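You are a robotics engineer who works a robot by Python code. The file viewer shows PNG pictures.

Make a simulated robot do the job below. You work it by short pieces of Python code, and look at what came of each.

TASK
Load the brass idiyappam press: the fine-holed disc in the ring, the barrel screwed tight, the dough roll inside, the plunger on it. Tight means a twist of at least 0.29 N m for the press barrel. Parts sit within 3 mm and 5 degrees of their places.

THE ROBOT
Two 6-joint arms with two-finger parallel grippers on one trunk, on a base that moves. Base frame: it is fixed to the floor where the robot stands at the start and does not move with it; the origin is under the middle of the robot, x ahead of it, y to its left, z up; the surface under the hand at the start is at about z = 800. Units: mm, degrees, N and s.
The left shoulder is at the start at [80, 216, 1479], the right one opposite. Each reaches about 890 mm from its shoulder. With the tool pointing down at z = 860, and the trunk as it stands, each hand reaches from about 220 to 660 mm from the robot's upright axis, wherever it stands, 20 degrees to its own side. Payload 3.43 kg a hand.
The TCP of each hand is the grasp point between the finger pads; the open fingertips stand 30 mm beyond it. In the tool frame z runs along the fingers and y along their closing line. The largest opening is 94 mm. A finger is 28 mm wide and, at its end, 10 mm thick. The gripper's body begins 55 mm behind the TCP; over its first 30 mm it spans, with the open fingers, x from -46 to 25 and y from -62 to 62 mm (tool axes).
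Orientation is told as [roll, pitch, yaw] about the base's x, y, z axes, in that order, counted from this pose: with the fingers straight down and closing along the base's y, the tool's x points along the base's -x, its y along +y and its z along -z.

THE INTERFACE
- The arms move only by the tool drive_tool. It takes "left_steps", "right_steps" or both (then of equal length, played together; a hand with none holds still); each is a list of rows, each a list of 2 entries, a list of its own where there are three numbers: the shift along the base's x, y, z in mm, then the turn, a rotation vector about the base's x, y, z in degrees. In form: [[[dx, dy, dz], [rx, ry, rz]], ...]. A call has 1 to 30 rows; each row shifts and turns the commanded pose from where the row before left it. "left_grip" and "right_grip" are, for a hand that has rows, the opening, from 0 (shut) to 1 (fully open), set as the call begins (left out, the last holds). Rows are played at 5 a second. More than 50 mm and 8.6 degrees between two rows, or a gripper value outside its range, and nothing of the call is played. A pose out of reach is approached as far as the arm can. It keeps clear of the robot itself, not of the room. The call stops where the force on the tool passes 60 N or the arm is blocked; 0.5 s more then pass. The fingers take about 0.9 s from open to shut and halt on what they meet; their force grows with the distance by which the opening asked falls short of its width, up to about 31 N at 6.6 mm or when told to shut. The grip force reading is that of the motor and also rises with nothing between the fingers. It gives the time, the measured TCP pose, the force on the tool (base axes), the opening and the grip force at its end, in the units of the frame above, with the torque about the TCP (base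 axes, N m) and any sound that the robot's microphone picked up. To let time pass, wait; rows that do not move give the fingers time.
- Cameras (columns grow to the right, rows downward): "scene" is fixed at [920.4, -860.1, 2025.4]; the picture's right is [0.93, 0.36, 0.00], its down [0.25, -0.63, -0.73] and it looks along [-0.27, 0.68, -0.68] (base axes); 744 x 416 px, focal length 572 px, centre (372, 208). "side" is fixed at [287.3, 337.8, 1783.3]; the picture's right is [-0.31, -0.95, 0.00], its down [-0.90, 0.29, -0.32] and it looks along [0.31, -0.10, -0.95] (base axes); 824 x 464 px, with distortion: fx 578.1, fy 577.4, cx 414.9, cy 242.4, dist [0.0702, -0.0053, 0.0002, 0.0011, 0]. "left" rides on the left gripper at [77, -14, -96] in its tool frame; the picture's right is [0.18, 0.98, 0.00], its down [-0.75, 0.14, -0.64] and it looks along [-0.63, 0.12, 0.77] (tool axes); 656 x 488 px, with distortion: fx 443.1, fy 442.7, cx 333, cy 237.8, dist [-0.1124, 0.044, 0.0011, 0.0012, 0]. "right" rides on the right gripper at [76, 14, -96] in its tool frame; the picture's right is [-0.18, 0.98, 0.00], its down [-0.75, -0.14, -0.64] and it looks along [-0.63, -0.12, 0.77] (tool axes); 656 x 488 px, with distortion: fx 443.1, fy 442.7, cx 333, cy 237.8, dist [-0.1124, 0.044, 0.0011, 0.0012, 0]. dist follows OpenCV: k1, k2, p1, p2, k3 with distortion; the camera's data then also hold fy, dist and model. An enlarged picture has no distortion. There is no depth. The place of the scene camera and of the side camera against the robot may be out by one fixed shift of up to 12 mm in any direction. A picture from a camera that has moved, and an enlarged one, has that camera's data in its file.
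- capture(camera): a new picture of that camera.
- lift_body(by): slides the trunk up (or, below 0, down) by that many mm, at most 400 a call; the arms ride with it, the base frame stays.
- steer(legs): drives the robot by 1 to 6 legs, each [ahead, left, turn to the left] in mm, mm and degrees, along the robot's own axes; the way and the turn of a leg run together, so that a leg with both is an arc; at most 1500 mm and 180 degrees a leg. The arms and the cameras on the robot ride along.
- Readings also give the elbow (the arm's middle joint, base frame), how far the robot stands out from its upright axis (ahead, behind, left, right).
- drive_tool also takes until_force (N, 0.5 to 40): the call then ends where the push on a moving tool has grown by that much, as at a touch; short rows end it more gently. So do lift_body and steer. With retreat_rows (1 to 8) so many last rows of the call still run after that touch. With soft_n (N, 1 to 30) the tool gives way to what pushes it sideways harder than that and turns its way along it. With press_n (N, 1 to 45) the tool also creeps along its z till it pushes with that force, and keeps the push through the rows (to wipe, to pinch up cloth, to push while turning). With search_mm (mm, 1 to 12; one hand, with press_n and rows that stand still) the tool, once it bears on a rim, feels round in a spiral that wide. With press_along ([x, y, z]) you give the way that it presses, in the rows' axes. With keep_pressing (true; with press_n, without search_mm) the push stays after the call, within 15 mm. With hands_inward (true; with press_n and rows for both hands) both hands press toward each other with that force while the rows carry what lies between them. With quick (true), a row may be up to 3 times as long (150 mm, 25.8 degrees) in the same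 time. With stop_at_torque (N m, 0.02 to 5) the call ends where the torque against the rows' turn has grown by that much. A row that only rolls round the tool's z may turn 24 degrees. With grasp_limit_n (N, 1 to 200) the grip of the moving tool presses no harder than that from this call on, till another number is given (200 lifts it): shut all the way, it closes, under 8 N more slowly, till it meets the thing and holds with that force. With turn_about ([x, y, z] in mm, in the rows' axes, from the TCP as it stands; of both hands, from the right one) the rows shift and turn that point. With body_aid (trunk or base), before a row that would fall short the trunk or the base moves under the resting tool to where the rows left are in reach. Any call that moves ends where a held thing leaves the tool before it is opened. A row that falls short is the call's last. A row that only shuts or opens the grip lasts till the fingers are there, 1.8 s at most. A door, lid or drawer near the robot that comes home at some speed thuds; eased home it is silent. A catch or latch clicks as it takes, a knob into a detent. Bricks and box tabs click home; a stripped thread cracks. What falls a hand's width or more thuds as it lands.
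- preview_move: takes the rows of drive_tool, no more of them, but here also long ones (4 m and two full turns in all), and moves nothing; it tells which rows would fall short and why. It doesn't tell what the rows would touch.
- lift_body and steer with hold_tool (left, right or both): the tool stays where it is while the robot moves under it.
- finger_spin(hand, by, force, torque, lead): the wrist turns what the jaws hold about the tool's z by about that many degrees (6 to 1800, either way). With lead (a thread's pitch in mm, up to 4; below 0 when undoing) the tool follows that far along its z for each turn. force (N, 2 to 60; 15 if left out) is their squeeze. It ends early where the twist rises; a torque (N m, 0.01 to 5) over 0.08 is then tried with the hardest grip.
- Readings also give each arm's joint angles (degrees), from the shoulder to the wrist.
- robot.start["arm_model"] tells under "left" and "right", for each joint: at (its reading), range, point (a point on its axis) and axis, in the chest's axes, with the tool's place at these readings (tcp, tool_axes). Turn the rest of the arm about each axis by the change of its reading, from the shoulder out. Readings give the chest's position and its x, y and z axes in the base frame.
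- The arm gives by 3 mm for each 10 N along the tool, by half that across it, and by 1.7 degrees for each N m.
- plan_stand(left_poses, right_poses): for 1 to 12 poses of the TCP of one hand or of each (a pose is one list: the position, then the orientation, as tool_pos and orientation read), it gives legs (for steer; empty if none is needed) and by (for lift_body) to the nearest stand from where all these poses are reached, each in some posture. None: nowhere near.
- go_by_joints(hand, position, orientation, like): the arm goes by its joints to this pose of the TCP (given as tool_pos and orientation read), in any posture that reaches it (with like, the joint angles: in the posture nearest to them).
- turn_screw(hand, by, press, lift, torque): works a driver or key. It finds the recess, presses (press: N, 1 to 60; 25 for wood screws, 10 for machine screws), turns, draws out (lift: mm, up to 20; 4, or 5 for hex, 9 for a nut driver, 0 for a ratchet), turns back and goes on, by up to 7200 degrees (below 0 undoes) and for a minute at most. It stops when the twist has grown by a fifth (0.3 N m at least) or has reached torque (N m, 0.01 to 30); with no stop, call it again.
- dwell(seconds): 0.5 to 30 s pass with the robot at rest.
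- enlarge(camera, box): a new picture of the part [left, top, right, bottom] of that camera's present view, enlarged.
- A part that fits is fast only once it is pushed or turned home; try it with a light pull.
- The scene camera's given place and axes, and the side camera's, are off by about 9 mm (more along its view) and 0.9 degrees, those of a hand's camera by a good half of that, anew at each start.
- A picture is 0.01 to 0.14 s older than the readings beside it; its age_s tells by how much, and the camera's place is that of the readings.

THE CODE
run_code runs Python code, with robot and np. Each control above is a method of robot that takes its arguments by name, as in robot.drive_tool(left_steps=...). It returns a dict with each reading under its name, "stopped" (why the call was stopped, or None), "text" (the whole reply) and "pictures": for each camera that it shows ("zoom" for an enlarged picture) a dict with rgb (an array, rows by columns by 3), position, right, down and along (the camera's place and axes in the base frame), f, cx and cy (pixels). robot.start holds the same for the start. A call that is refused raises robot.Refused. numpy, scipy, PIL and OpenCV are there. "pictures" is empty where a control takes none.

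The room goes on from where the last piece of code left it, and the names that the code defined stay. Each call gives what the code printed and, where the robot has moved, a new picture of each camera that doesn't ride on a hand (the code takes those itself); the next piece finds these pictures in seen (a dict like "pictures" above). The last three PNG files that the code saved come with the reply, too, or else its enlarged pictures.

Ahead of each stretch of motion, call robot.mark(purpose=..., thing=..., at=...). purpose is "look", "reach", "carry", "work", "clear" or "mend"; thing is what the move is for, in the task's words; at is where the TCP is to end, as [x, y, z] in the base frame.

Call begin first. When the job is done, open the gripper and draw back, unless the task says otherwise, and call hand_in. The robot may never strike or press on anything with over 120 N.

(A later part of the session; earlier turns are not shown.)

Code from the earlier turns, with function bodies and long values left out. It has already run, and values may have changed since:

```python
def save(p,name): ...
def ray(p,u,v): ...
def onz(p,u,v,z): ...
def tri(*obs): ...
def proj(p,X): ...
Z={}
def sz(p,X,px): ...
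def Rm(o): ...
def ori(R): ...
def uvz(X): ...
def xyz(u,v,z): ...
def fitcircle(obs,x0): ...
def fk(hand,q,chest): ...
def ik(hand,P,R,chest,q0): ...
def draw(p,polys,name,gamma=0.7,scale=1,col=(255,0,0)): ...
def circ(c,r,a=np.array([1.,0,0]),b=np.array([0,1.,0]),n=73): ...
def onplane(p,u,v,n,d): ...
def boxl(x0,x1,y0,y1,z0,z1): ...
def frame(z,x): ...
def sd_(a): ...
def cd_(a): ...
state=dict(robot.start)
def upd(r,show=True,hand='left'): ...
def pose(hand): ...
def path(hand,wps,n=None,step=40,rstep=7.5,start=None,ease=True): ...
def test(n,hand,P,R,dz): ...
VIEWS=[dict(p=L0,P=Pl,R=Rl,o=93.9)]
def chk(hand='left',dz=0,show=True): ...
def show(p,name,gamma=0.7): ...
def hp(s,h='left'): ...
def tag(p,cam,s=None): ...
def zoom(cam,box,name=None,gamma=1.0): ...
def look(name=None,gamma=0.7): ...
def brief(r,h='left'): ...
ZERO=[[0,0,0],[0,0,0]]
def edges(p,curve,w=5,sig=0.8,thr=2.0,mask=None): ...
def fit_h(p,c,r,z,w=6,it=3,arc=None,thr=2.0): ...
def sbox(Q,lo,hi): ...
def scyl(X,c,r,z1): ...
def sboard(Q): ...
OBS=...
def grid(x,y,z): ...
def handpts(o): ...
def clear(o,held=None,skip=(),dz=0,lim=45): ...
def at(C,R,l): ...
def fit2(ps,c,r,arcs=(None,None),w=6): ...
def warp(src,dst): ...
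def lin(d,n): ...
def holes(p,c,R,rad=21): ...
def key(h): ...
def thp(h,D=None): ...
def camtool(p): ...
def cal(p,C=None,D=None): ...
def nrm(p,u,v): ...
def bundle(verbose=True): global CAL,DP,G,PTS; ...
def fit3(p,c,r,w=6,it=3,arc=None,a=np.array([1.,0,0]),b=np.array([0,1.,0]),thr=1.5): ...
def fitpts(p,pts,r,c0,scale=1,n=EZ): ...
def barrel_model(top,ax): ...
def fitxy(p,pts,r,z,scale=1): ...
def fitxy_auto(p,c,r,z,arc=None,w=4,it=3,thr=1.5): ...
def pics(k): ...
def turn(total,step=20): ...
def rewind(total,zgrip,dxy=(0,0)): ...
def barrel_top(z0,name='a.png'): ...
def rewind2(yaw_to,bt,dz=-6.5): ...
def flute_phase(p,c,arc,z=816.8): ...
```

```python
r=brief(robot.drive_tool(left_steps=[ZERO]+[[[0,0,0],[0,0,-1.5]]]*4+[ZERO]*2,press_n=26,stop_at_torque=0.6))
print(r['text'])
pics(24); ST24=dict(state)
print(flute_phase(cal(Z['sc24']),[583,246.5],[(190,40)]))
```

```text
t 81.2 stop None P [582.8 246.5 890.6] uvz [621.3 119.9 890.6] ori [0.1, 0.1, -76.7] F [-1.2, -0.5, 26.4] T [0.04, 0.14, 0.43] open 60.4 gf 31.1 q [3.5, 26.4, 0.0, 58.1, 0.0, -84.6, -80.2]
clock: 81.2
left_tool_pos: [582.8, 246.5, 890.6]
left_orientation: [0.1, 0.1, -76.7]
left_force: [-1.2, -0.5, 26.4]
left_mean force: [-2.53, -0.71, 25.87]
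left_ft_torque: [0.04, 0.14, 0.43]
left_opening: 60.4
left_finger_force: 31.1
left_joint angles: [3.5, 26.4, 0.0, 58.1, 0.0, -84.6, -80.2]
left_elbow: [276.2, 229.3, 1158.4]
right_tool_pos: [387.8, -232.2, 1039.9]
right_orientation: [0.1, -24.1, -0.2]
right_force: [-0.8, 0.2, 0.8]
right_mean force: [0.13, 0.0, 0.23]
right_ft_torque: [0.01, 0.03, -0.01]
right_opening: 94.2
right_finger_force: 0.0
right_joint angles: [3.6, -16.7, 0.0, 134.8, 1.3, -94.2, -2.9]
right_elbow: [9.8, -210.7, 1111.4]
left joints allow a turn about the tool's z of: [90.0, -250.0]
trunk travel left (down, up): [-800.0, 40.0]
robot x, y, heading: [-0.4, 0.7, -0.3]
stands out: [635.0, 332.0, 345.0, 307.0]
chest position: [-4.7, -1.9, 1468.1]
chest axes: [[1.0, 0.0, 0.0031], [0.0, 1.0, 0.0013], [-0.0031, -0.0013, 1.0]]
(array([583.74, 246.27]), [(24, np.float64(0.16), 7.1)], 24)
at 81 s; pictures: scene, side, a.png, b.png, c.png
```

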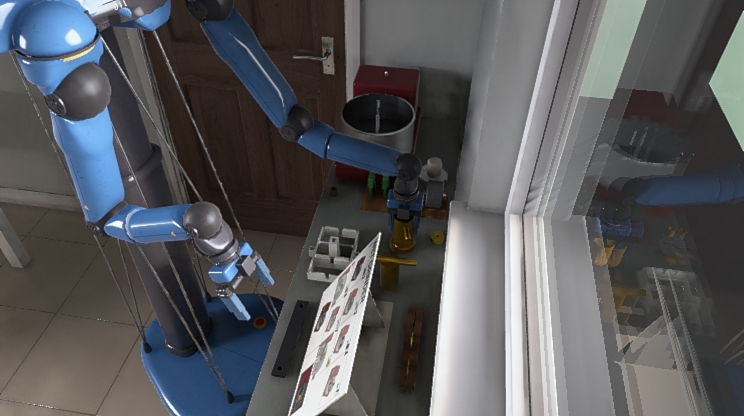

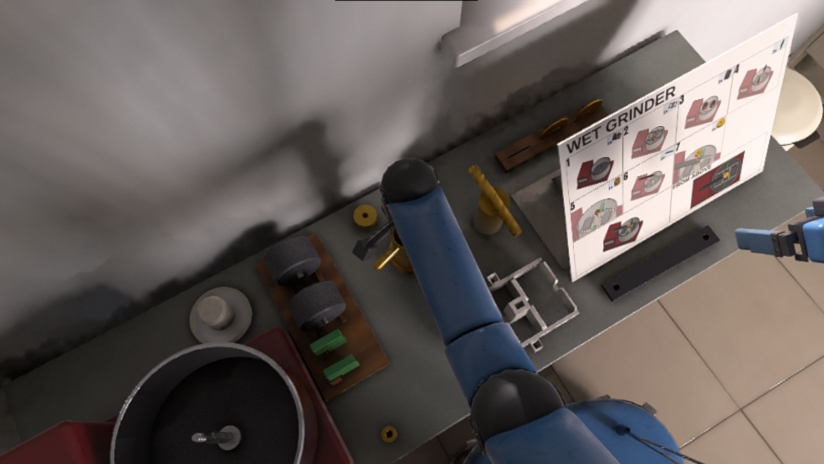

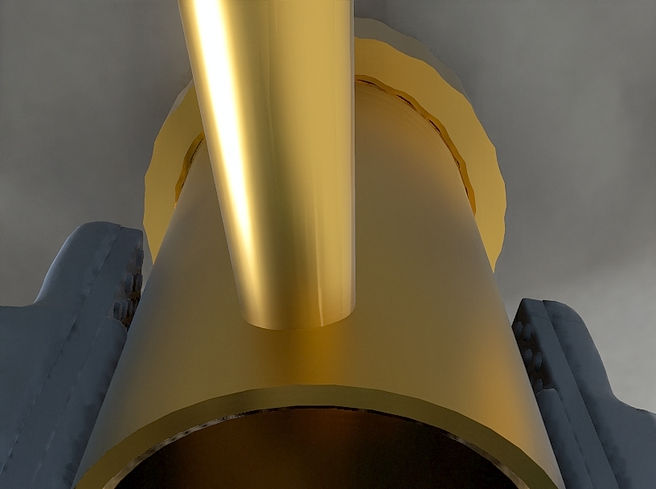

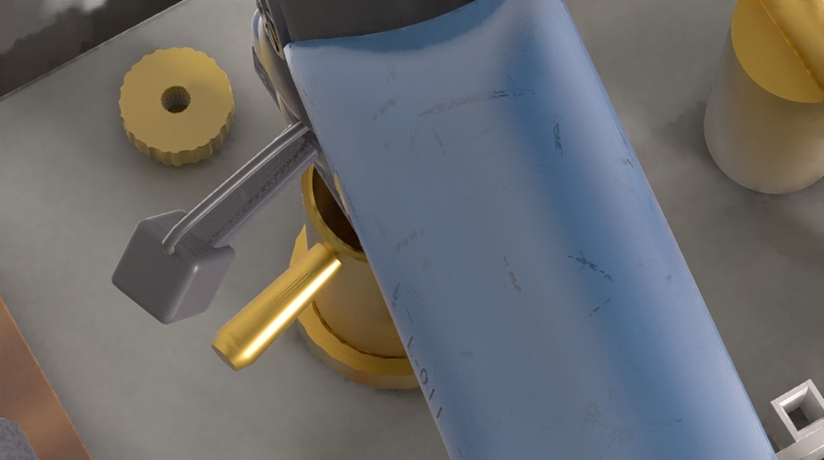

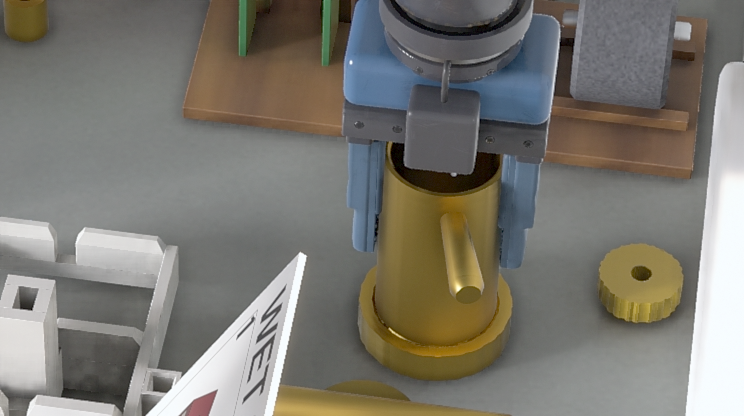

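```python
DO=PTS['dough'].copy(); print(DO)
for k,nm in (('L1_dough','a.png'),('sd_dough1','b.png'),('sc_dough','c.png')):
    if 'cam' not in Z[k]: tag(Z[k],'side')
    draw(cal(Z[k]),[circ(DO,19),circ(DO-[0,0,7],24.2),circ([DO[0],DO[1],810],24.2)],nm,scale=1.5)
OBS['barrel']=lambda X,Q:np.minimum(scyl(X,[583.7,246.3],30,919),scyl(X,[583.7,246.3],80,911))
Rdo=Rm([0,0,-78]); P,R=pose('left')
ql=state['left_joint angles']
for dz in (-120,-130,-140): test('dough','left',[DO[0],DO[1],876],Rdo,dz)
test('hi','left',[DO[0],DO[1],1035],Rdo,-10)
lw=[(P+[0,0,75],R),(np.array([580,400,1020.]),Rdo),(np.array([DO[0],DO[1],1035]),Rdo)]
lr=path('left',lw,step=44); clear(80)
path('left',[(np.array([DO[0],DO[1],876]),Rdo)],start=(np.array([DO[0],DO[1],910]),Rdo)); clear(76,dz=-125)
```

```text
[572.77992372 585.54893432 863.33934043]
dough -120 [573. 586. 876.] [  37.   52.    0.   30.    0.  -82. -115.] 0.0 elbow [ 325.  401. 1163.]
dough -130 [573. 586. 876.] [  37.   51.    0.   34.    0.  -85. -115.] 0.0 elbow [ 322.  398. 1147.]
dough -140 [573. 586. 876.] [  37.   50.    0.   37.    0.  -87. -115.] 0.0 elbow [ 320.  397. 1133.]
hi -10 [ 573.  586. 1035.] [  37.   49.    0.   45.    0.  -93. -115.] 0.0 elbow [ 317.  394. 1258.]
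rows 12 ikerr 0.0 qmin [   4.   25.    0.   42.   -0. -105. -115.] qmax [ 37.  50.   0.  77.   0. -85. -80.]
{('hand', 'barrel'): (-41, 0), ('hand', 'pot'): (30, 12), ('hand', 'wall'): (42, 12)}
rows 1 ikerr 0.0 qmin [  37.   50.    0.   32.    0.  -92. -115.] qmax [  37.   52.    0.   42.    0.  -84. -115.]
{('hand', 'wall'): (44, 1), ('hand', 'pot'): (24, 0), ('hand', 'grbase'): (16, 1)}
at 81 s; pictures: a.png, b.png, c.png
```

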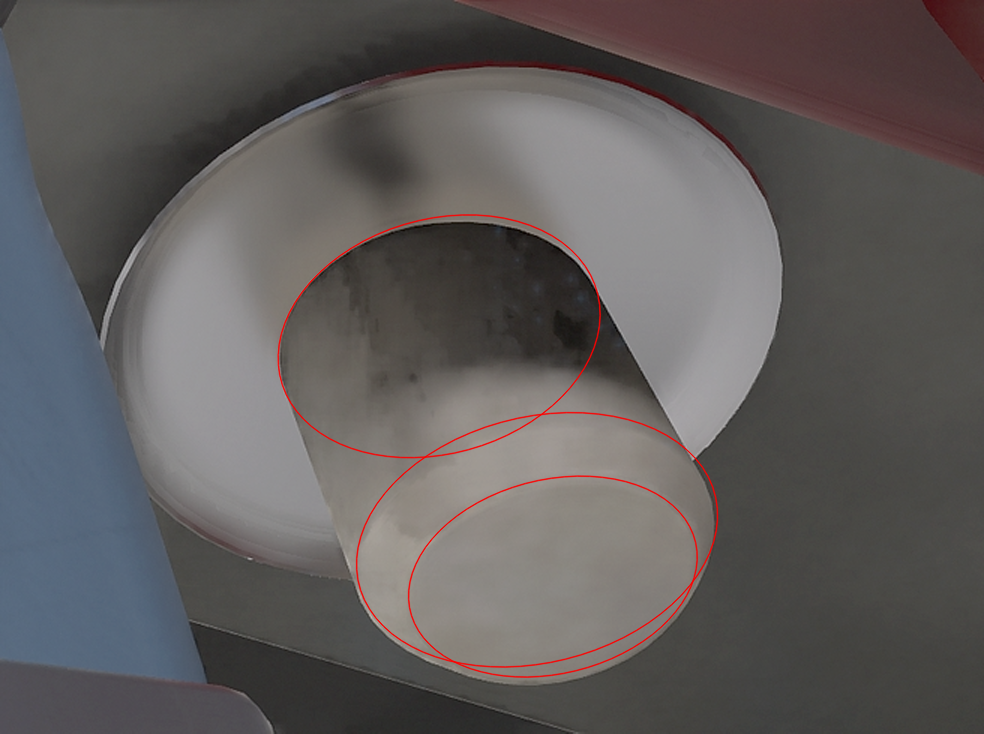

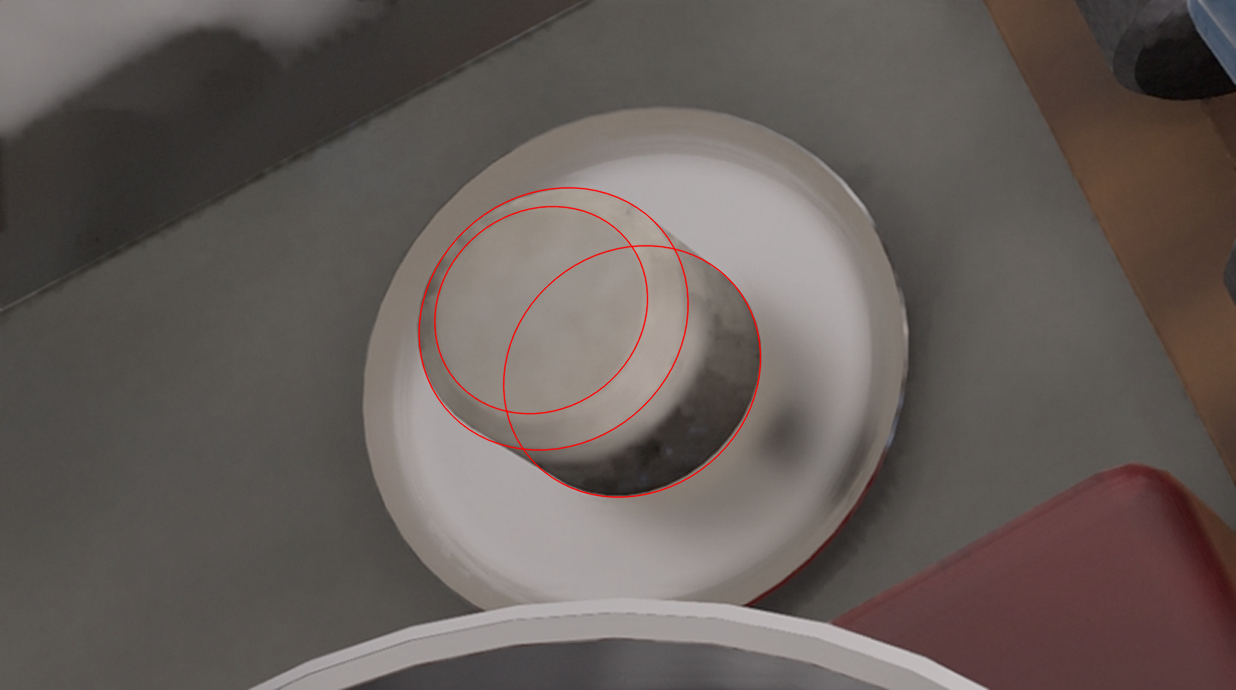

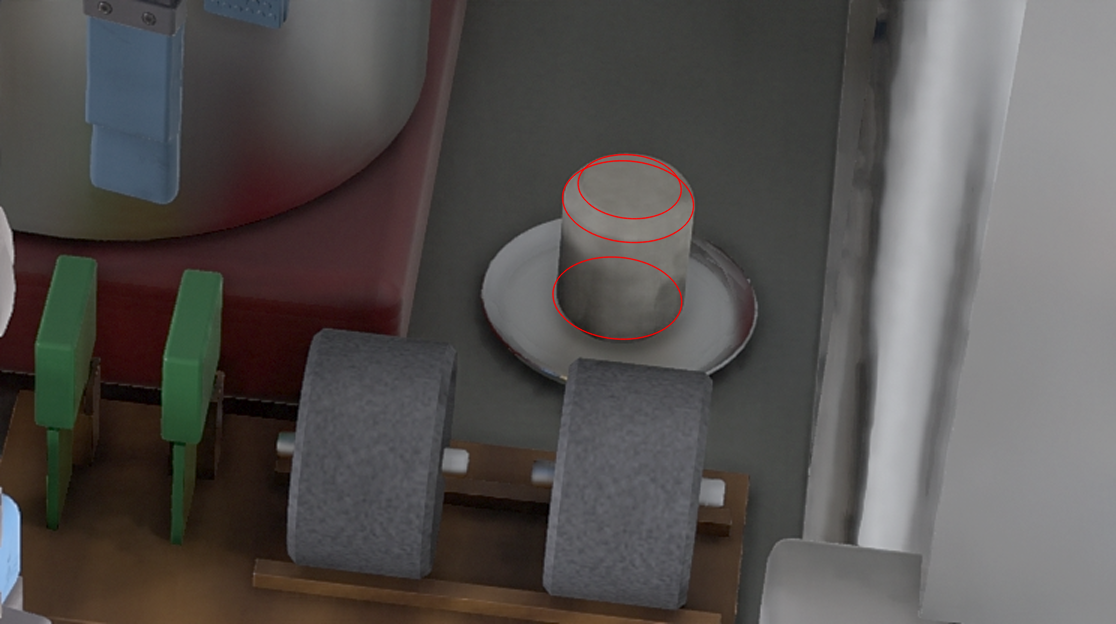

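```python
robot.mark(purpose='clear',thing='press barrel',at=[583,246,970])
r=brief(robot.drive_tool(left_steps=[ZERO],left_grip=0.86))
P,R=pose('left')
off=np.array([0,0,12.])
lw=[(P+[0,0,80]+off,R),(np.array([580,400,1020.])+off,Rdo),(np.array([DO[0],DO[1],1035])+off,Rdo)]
lr=path('left',lw,step=44); print(np.round([x[0] for x in lr[:5]],1))
robot.mark(purpose='reach',thing='dough roll',at=[573,586,874])
r=brief(robot.drive_tool(left_steps=lr))
look('a.png'); ST25=dict(state); Z['L25']=zoom('left',[220,0,460,178])
Z['sd25']=zoom('side',[330,185,497,279],'b.png',0.6); Z['sc25']=zoom('scene',[340,190,464,260],'c.png',0.6)
```

```text
t 82.9 stop None P [584.6 246.6 889.9] uvz [623.1 119.7 889.9] ori [0.0, 0.1, -76.7] F [-0.3, -0.5, -0.4] T [0.02, 0.02, 0.02] open 81.1 gf 0.0 q [3.5, 26.2, 0.0, 58.8, -0.1, -85.0, -80.2]
[[ 0.   0.  22.7]
 [ 0.   0.  41.1]
 [ 0.   0.  28. ]
 [-0.4 13.6 16.7]
 [-1.  34.4 13.5]]
t 85.9 stop None P [ 569.   585.9 1034.9] uvz [ 678.4  454.8 1034.9] ori [-0.1, -0.2, -78.6] F [-0.2, -0.2, -0.6] T [-0.01, 0.01, -0.01] open 81.1 gf 0.0 q [37.1, 48.1, 0.0, 46.0, 0.1, -94.4, -115.8]
at 86 s; pictures: scene, side, a.png, b.png, c.png
```

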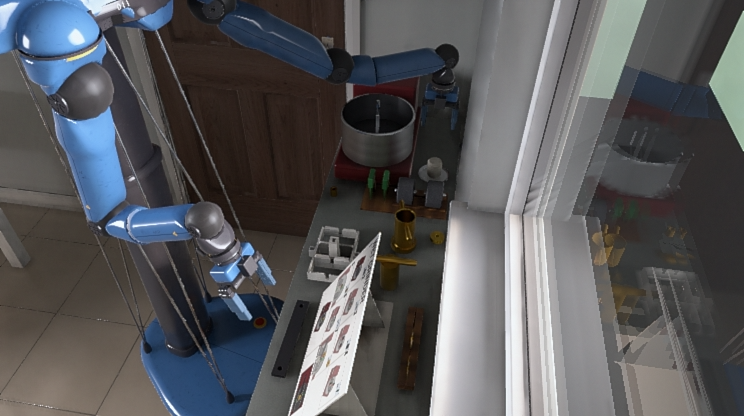

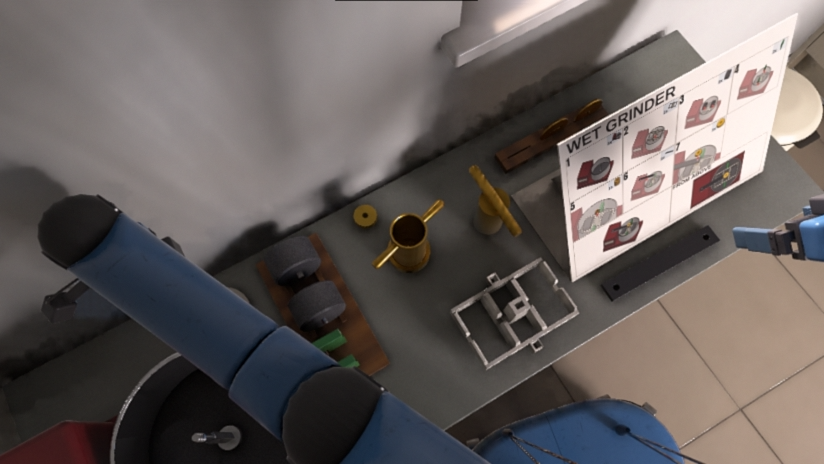

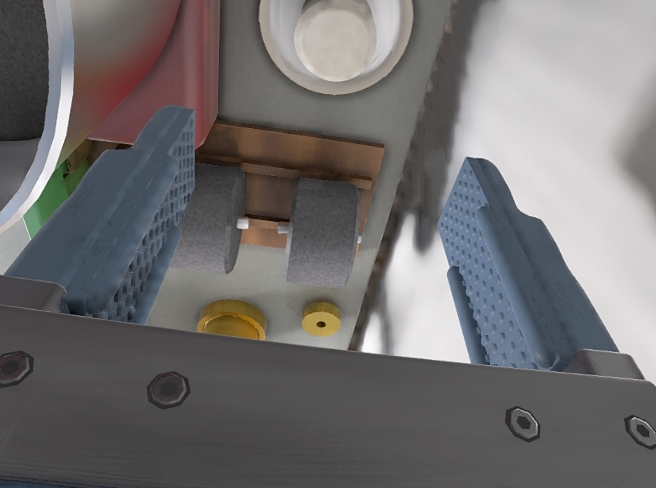

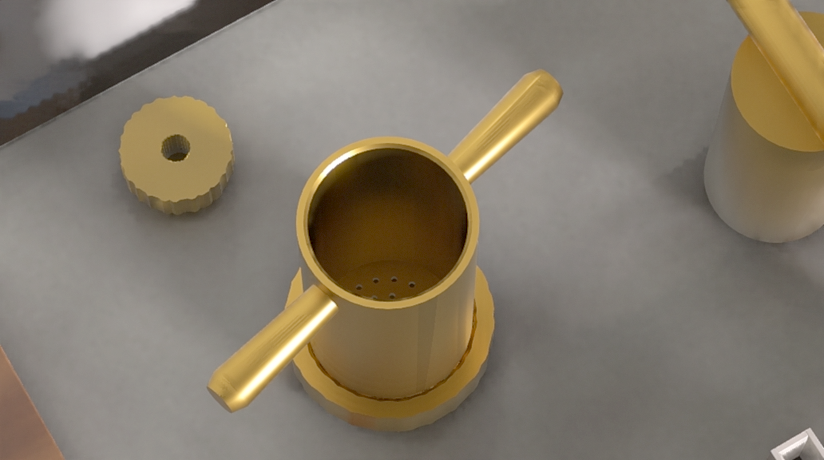

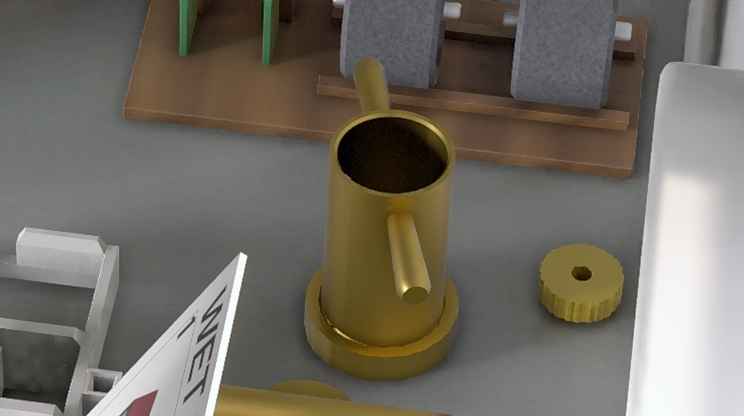

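```python
p=cal(VIEWS[-1]['p']); rim=[uvz(onz(p,*uv,1000)) for uv in [(73,10),(74,70),(66,140),(40,200)]]; print(rim, 'wall',uvz(onz(p,412,160,799)))
BT,e=fit2([cal(Z['sd25']),cal(Z['sc25'])],[584.5,246.3,916],29.87,w=5); print('barrel top',BT,e, tri((cal(Z['sd25']),388,222.5),(cal(Z['sc25']),392.5,154)))
print('ring',fitxy_auto(cal(Z['sc25']),[584,246.3],37.8,816.8,arc=[(190,40)]),fitxy_auto(cal(Z['sd25']),[584,246.3],37.8,816.8,arc=[(110,270)]))
assert max(x[0] for x in rim)<678-58-8
r=brief(robot.lift_body(by=-120))
look(); ST26=dict(state); Z['L26']=zoom('left',[170,0,510,253]); p=cal(Z['L26'])
draw(p,[circ(DO,19),circ(DO-[0,0,7],24.1),circ([DO[0],DO[1],810],24.1)],'a.png',scale=1.5)
```

```text
[array([ 603.3,  490.4, 1000. ]), array([ 600.9,  473.6, 1000. ]), array([ 594.2,  449.8, 1000. ]), array([ 579.7,  423.7, 1000. ])] wall [764.8 356.1 799. ]
    (array([583.81, 246.13,  29.12]), 0.21, 68)
    (array([584.83, 247.1 ,  27.7 ]), 0.21, 103)
barrel top [584.3 246.5 916.1] [0.6, 0.6] (array([586.3, 247.5, 916.9]), [0.2, 0.2])
ring (array([586.49, 247.08]), 0.17, 85) (array([583.03, 247.64]), 0.27, 21)
t 88.0 stop None P [569.6 583.7 915.4] uvz [678.5 452.5 915.4] ori [-0.1, -0.1, -78.6] F [-1.0, 0.2, 0.5] T [0.01, 0.02, 0.01] open 81.1 gf 0.0 q [37.1, 48.0, 0.0, 46.2, 0.0, -94.4, -115.7]
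at 88 s; pictures: scene, side, a.png
```

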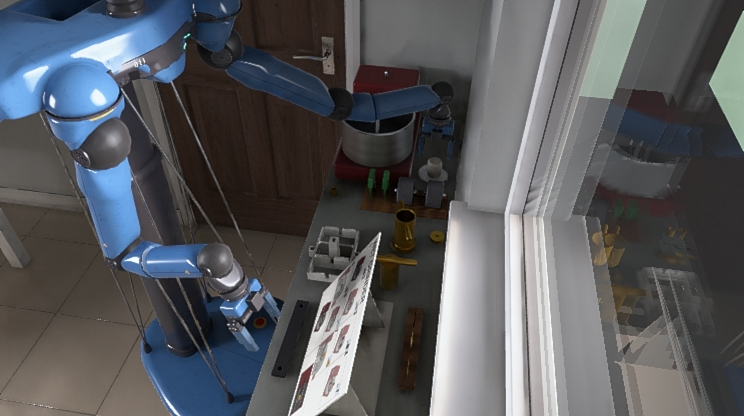

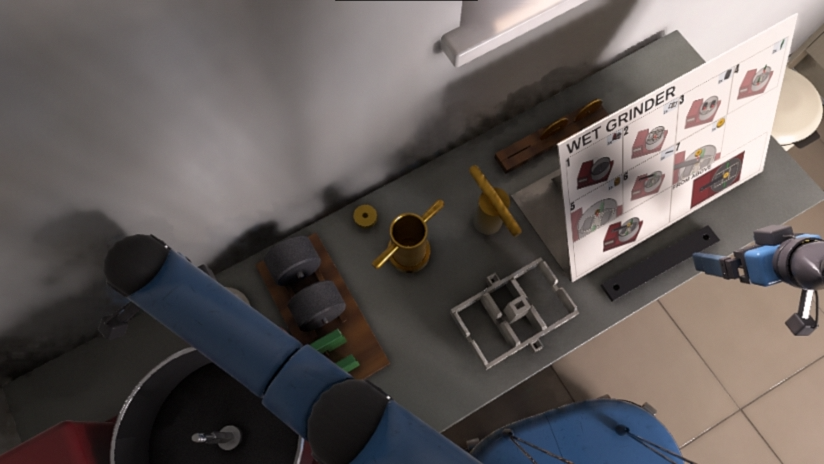

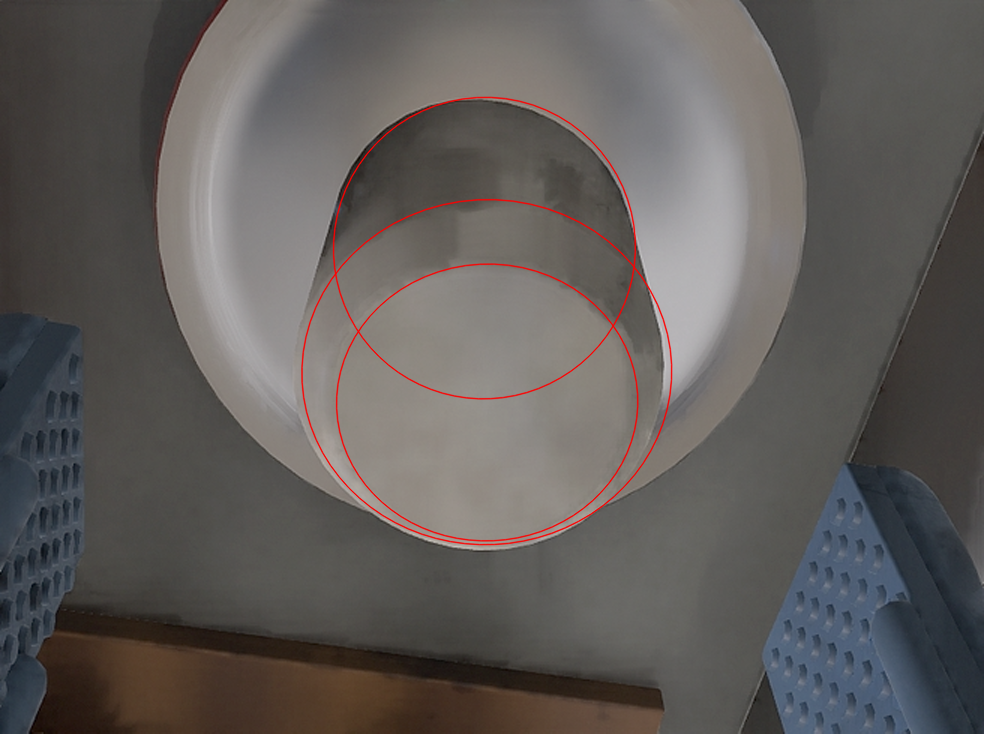

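```python
BT=np.array([586.3,247.4,916.9])
lr=path('left',[(np.array([572.0,585.2,873]),Rdo)],n=3)
r=brief(robot.drive_tool(left_steps=lr,left_grip=0.7))
r=brief(robot.drive_tool(left_steps=[ZERO],left_grip=0,grasp_limit_n=6))
look(); ST27=dict(state); Z['L27']=zoom('left',[150,20,530,303]); p=cal(Z['L27']); P,R=pose('left'); D2=np.array([P[0],P[1],863.3])
draw(p,[circ(D2,19),circ(D2-[0,0,7],24.1),circ([D2[0],D2[1],810],24.1)],'a.png',scale=1.5)
```

```text
t 88.9 stop None P [569.7 586.2 871.4] uvz [679.1 454.9 871.4] ori [-0.1, -0.1, -78.6] F [-0.1, 0.4, -0.4] T [0.01, 0.0, -0.02] open 66.2 gf 0.0 q [37.0, 50.5, 0.0, 33.6, 0.0, -84.4, -115.7]
t 90.7 stop None P [569.6 586.2 871.3] uvz [679.  455.  871.3] ori [-0.1, 0.0, -78.1] F [0.7, -0.1, 1.5] T [0.01, -0.03, -0.03] open 48.3 gf 4.3 q [37.0, 50.5, 0.0, 33.7, 0.0, -84.3, -115.2]
at 91 s; pictures: scene, side, a.png
```

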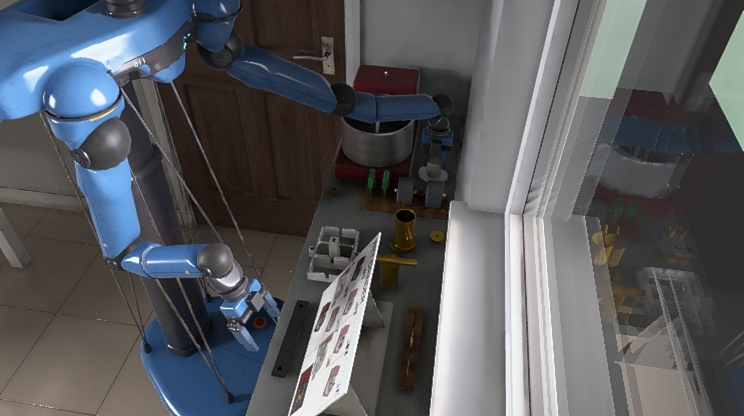

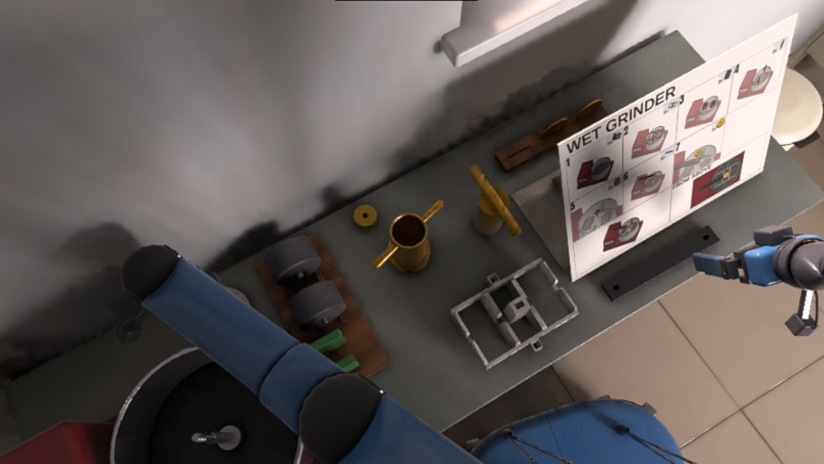

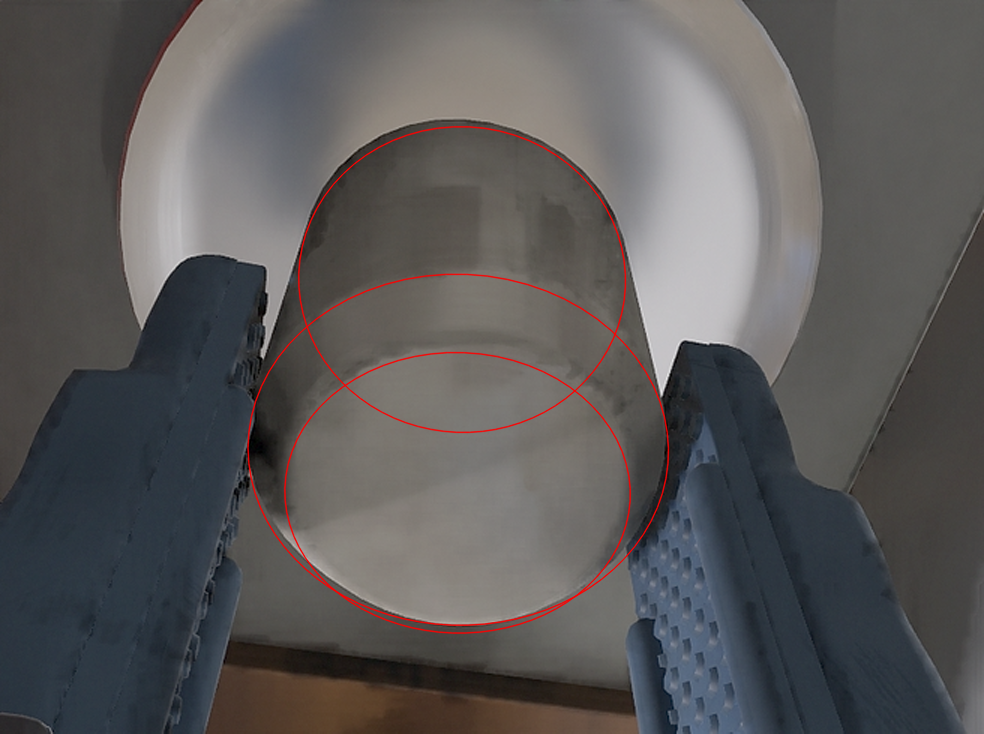

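```python
robot.mark(purpose='carry',thing='dough roll',at=[585,247,953])
r=brief(robot.lift_body(by=135))
look(); ST28=dict(state); Z['L28']=zoom('left',[150,20,530,303]); p=cal(Z['L28']); P,R=pose('left')
def dough_model(P,R,dx=0.7): return [P+circ([dx,0,z],r_)@R.T for z,r_ in ((8,19),(15,24.1),(61.3,24.1))]
draw(p,dough_model(P,R),'a.png',scale=1.5)
OBS['barrel']=lambda X,Q:np.minimum(scyl(X,BT,30,919),scyl(X,BT,80,911))
lr=path('left',[(np.array([BT[0]-1,BT[1]-.7,1000]),Rdo)],step=38); clear(48,circ([0,0,68],24,n=13))
```

```text
t 93.0 stop None P [ 570.5  585.5 1006.6] uvz [ 679.8  454.1 1006.6] ori [-0.2, 0.0, -78.1] F [0.3, -0.3, -0.6] T [0.02, 0.05, -0.01] open 48.3 gf 4.9 q [37.0, 50.3, 0.0, 34.1, 0.0, -84.5, -115.2]
rows 10 ikerr 0.0 qmin [   3.   25.    0.   34.   -0. -103. -115.] qmax [ 37.  50.   0.  77.   0. -84. -81.]
{('hand', 'pot'): (38, 0), ('held', 'stones'): (35, 6), ('held', 'barrel'): (13, 9)}
at 93 s; pictures: scene, side, a.png
```

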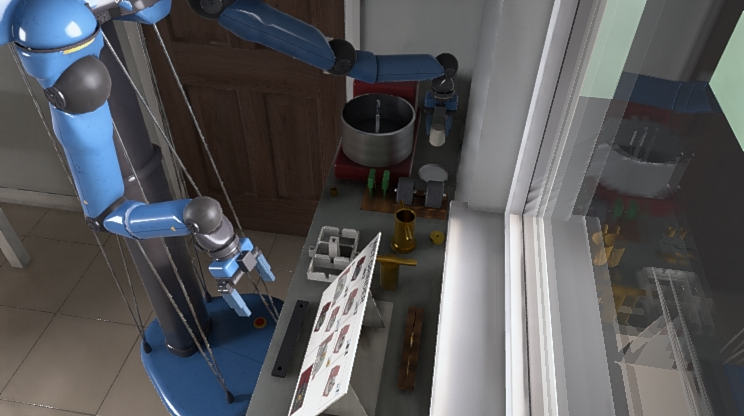

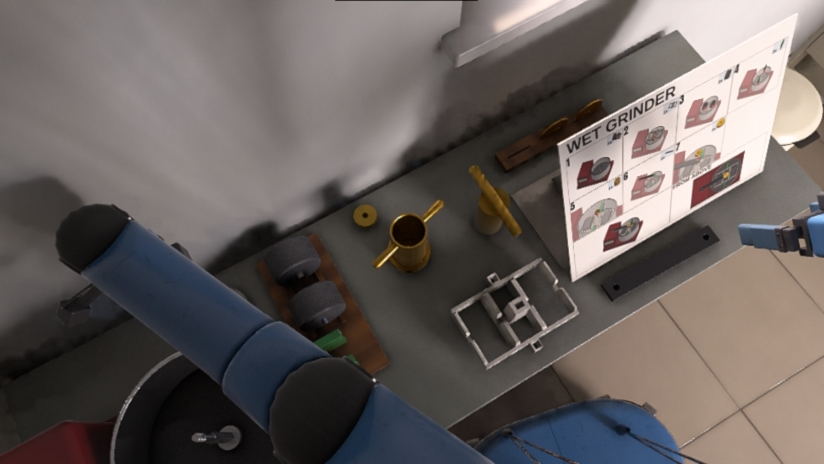

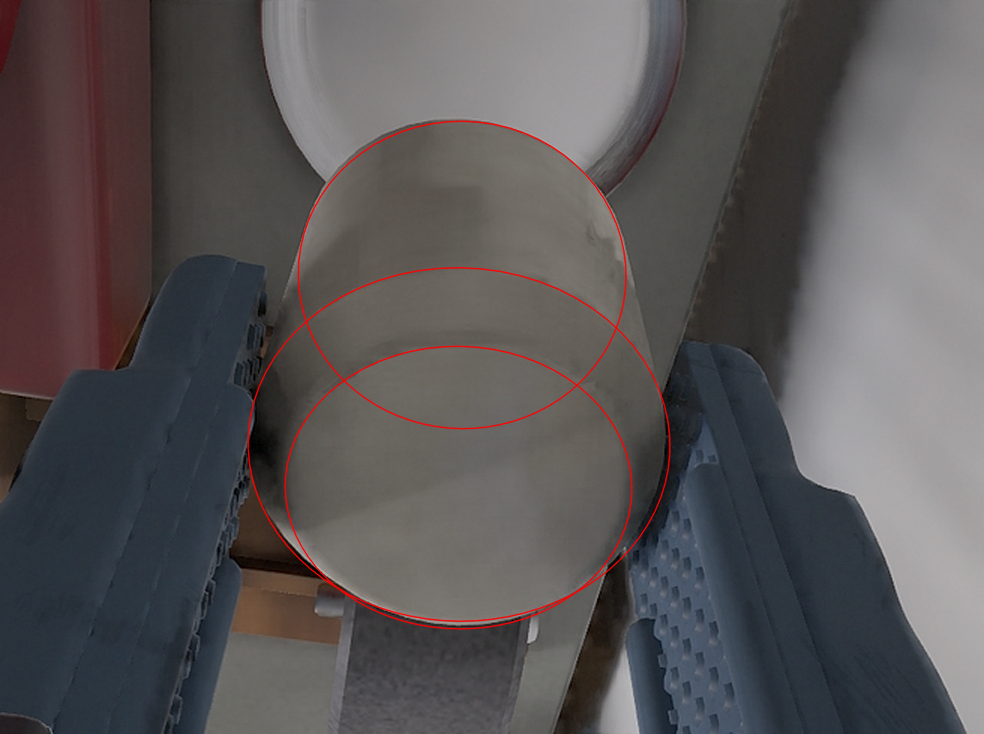

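```python
Rdi=Rm([0,0,-25])
lr=path('left',[(np.array([BT[0]-.5,BT[1]-.3,1001]),Rdi)],step=38); clear(48,circ([0,0,68],24,n=13))
r=brief(robot.drive_tool(left_steps=lr))
look(); ST29=dict(state); Z['L29']=zoom('left',[190,0,480,216]); p=cal(Z['L29']); P,R=pose('left')
draw(p,dough_model(P,R)+[circ(BT+[0,0,2],29.87)],'a.png',scale=1.5)
Z['sc29']=zoom('scene',[345,170,469,240]); draw(cal(Z['sc29']),dough_model(P,R)+[circ(BT,29.87)],'b.png',scale=1.5)
```

```text
rows 10 ikerr 0.0 qmin [   3.   25.    0.   34.   -0. -103. -115.] qmax [ 37.  50.   0.  77.   0. -84. -28.]
{('hand', 'pot'): (38, 0), ('held', 'stones'): (35, 6), ('held', 'barrel'): (14, 9)}
t 95.4 stop None P [ 586.2  247.5 1002.4] uvz [ 624.8  120.2 1002.4] ori [0.1, -0.1, -25.1] F [0.7, -0.1, -1.1] T [-0.01, 0.0, -0.01] open 48.3 gf 5.1 q [3.6, 25.4, 0.0, 77.9, -0.1, -103.2, -28.7]
at 95 s; pictures: scene, side, a.png, b.png
```

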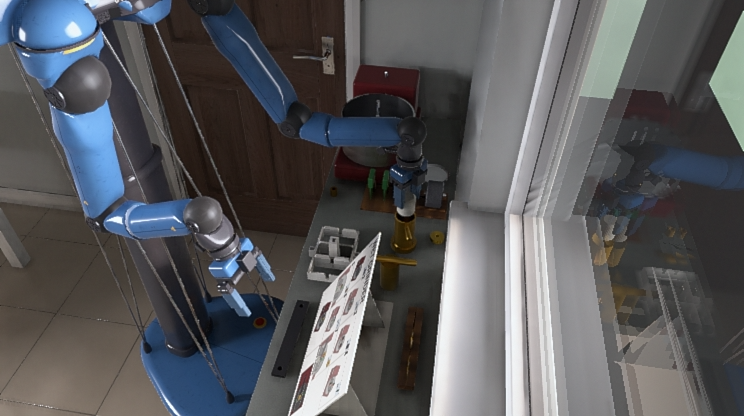

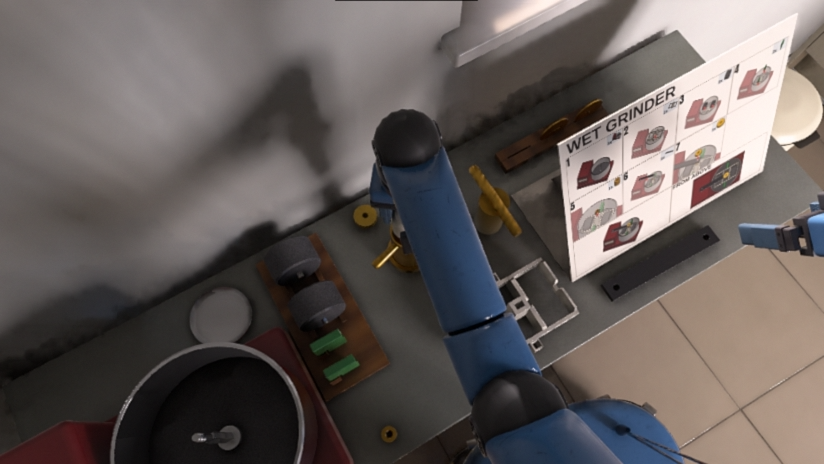

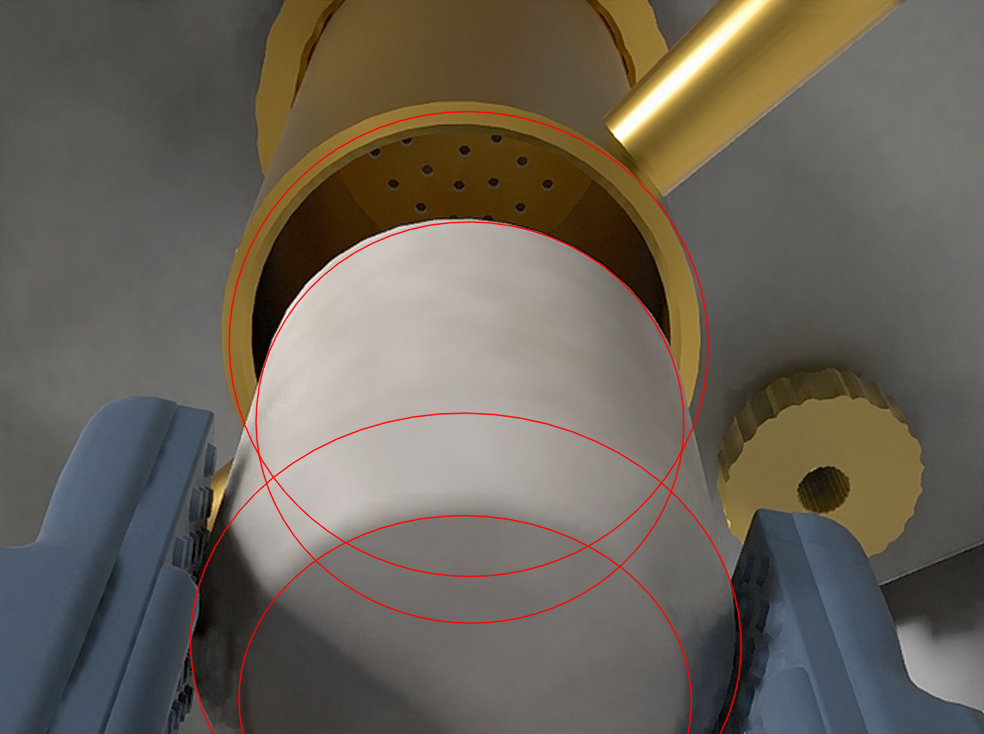

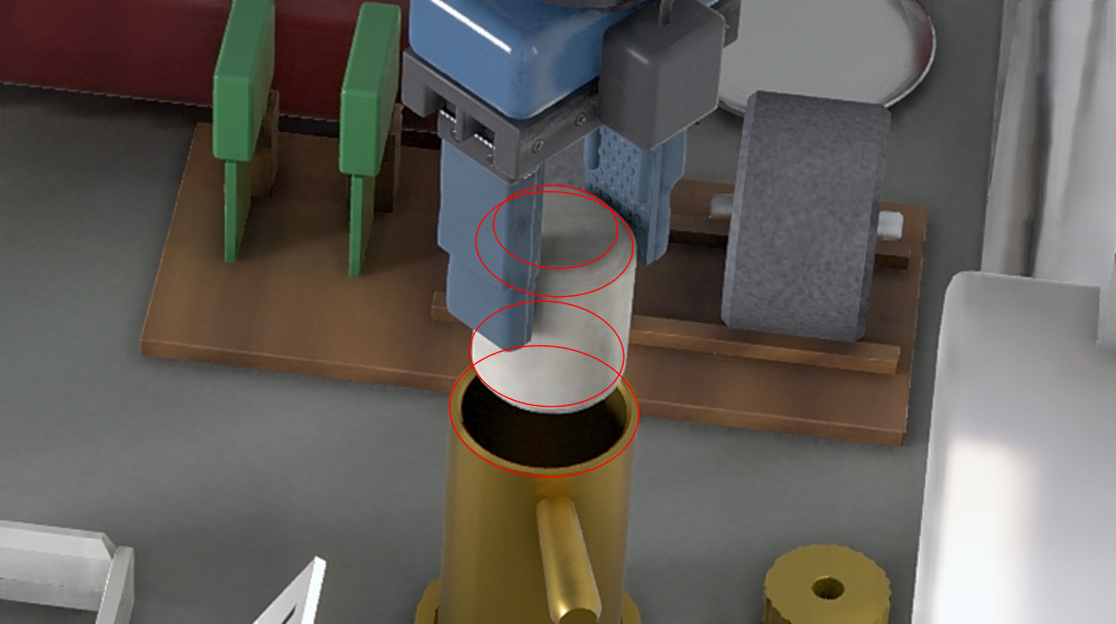

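```python
c=fitpts(p,[(222,330),(701,330),(460,101),(300,158),(240,417),(690,405)],29.87,BT,1.5); print(c)
dcen=P+R@[0.9,-0.3,60]; dxy=(c-dcen)[:2]; print(dxy)
zt=max(c[2],918.5)+32
lr=[[[dxy[0],dxy[1],-5],[0,0,0]]]+lin([0,0,zt-P[2]+5],9)
r=brief(robot.drive_tool(left_steps=lr,until_force=3))
look(); Z['L30']=zoom('left',[150,20,530,303],'a.png',0.7); Z['sc30']=zoom('scene',[345,180,469,250],'b.png',0.7)
```

```text
[585.23037273 246.86922277 917.87928605]
[-0.16661057 -0.79129444]
t 97.8 stop None P [587.2 246.4 949.7] uvz [625.6 118.9 949.7] ori [0.0, -0.1, -25.2] F [-0.4, 1.0, -0.8] T [0.01, 0.0, -0.03] open 48.3 gf 4.5 q [3.5, 25.0, 0.0, 68.9, 0.0, -93.9, -28.7]
at 98 s; pictures: scene, side, a.png, b.png
```

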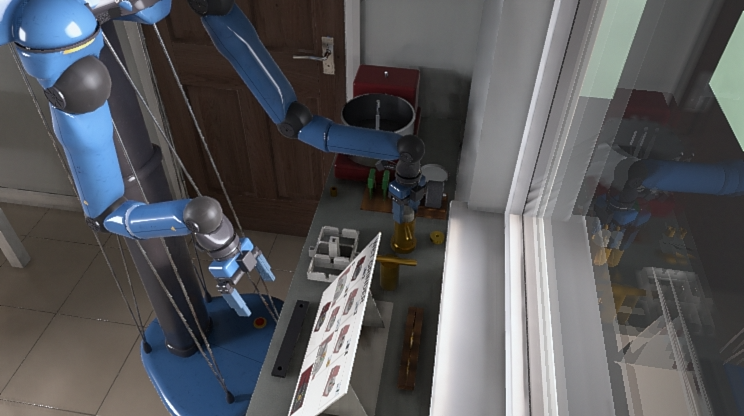

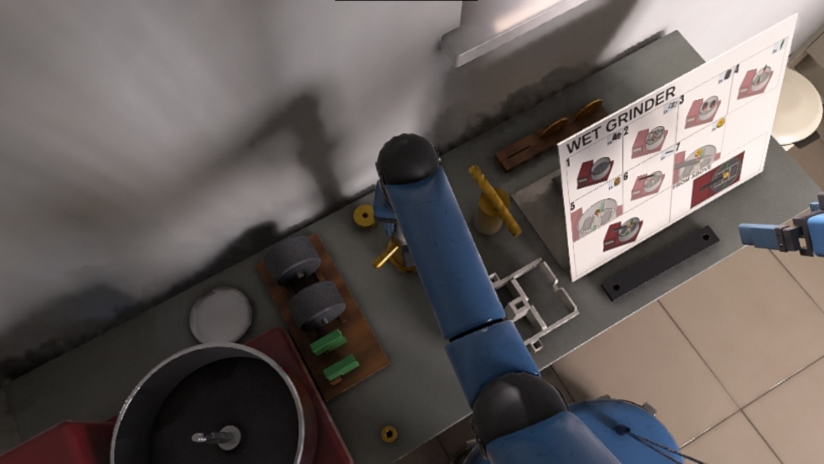

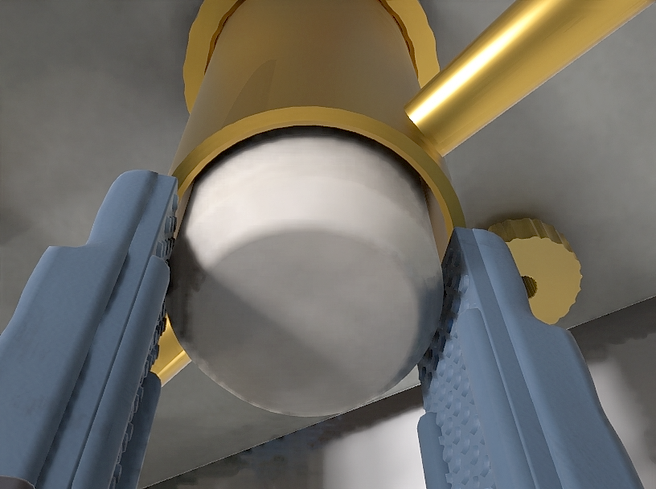

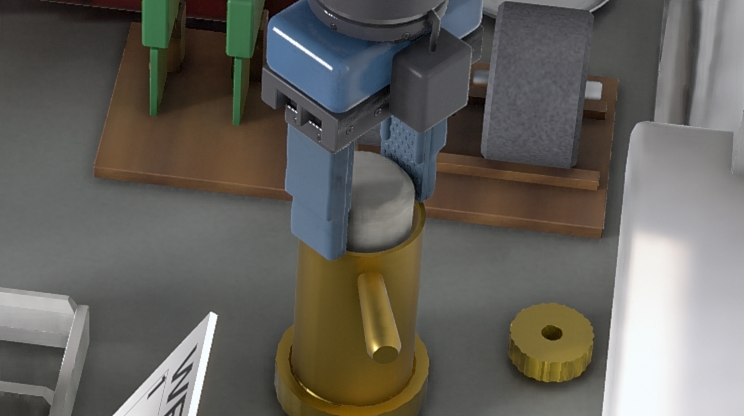

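```python
robot.mark(purpose='clear',thing='dough roll',at=[587,246,950])
r=brief(robot.drive_tool(left_steps=[ZERO],left_grip=0.73,grasp_limit_n=200))
BXY=np.array([586,247.]); bt=barrel_top(918.5)
PT,e=tri((cal(Z['sd_pl']),404,240),(cal(Z['sc_ring']),272,234)); print(PT,e)
print(fit_h(cal(Z['sd_pl']),PT,25.3,PT[2],w=4),fit_h(cal(Z['L3_pl']),PT,25.3,PT[2],w=8))
e1=onz(cal(Z['sd_pl']),278,38,PT[2]+7);e2=onz(cal(Z['sd_pl']),540,428,PT[2]+7); print(e1,e2,np.degrees(np.arctan2(*(e1-e2)[1::-1])),uvz(PT))
draw(cal(Z['sc_ring']),[circ(PT,25.3),circ([PT[0],PT[1],799],25.3)],'b.png',scale=1.5)
draw(cal(Z['sd_pl']),[circ(PT,25.3),circ([PT[0],PT[1],799],25.3)],'c.png',scale=1.5)
```

```text
t 98.7 stop None P [586.6 246.1 949.8] uvz [624.9 118.8 949.8] ori [0.0, -0.1, -25.2] F [-0.5, -0.1, -0.2] T [0.02, -0.02, -0.03] open 68.9 gf 0.0 q [3.4, 24.9, 0.0, 69.1, 0.0, -93.9, -28.6]
barrel top (array([586.7 , 247.4 , 918.76]), 0.04, 143) in tool [ 0.52  1.22 31.04]
[600.   92.4 892.1] [0.2, 0.2]
(array([600.72,  92.42,  25.98]), 0.04, 113) (array([599.34,  92.4 ,  26.15]), 0.03, 85)
[669.69017722 107.3380285  899.1       ] [531.77102997  77.82648699 899.1       ] 12.077850942072404 [606.1 -34.4 892.1]
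at 99 s; pictures: scene, side, a.png, b.png, c.png
```

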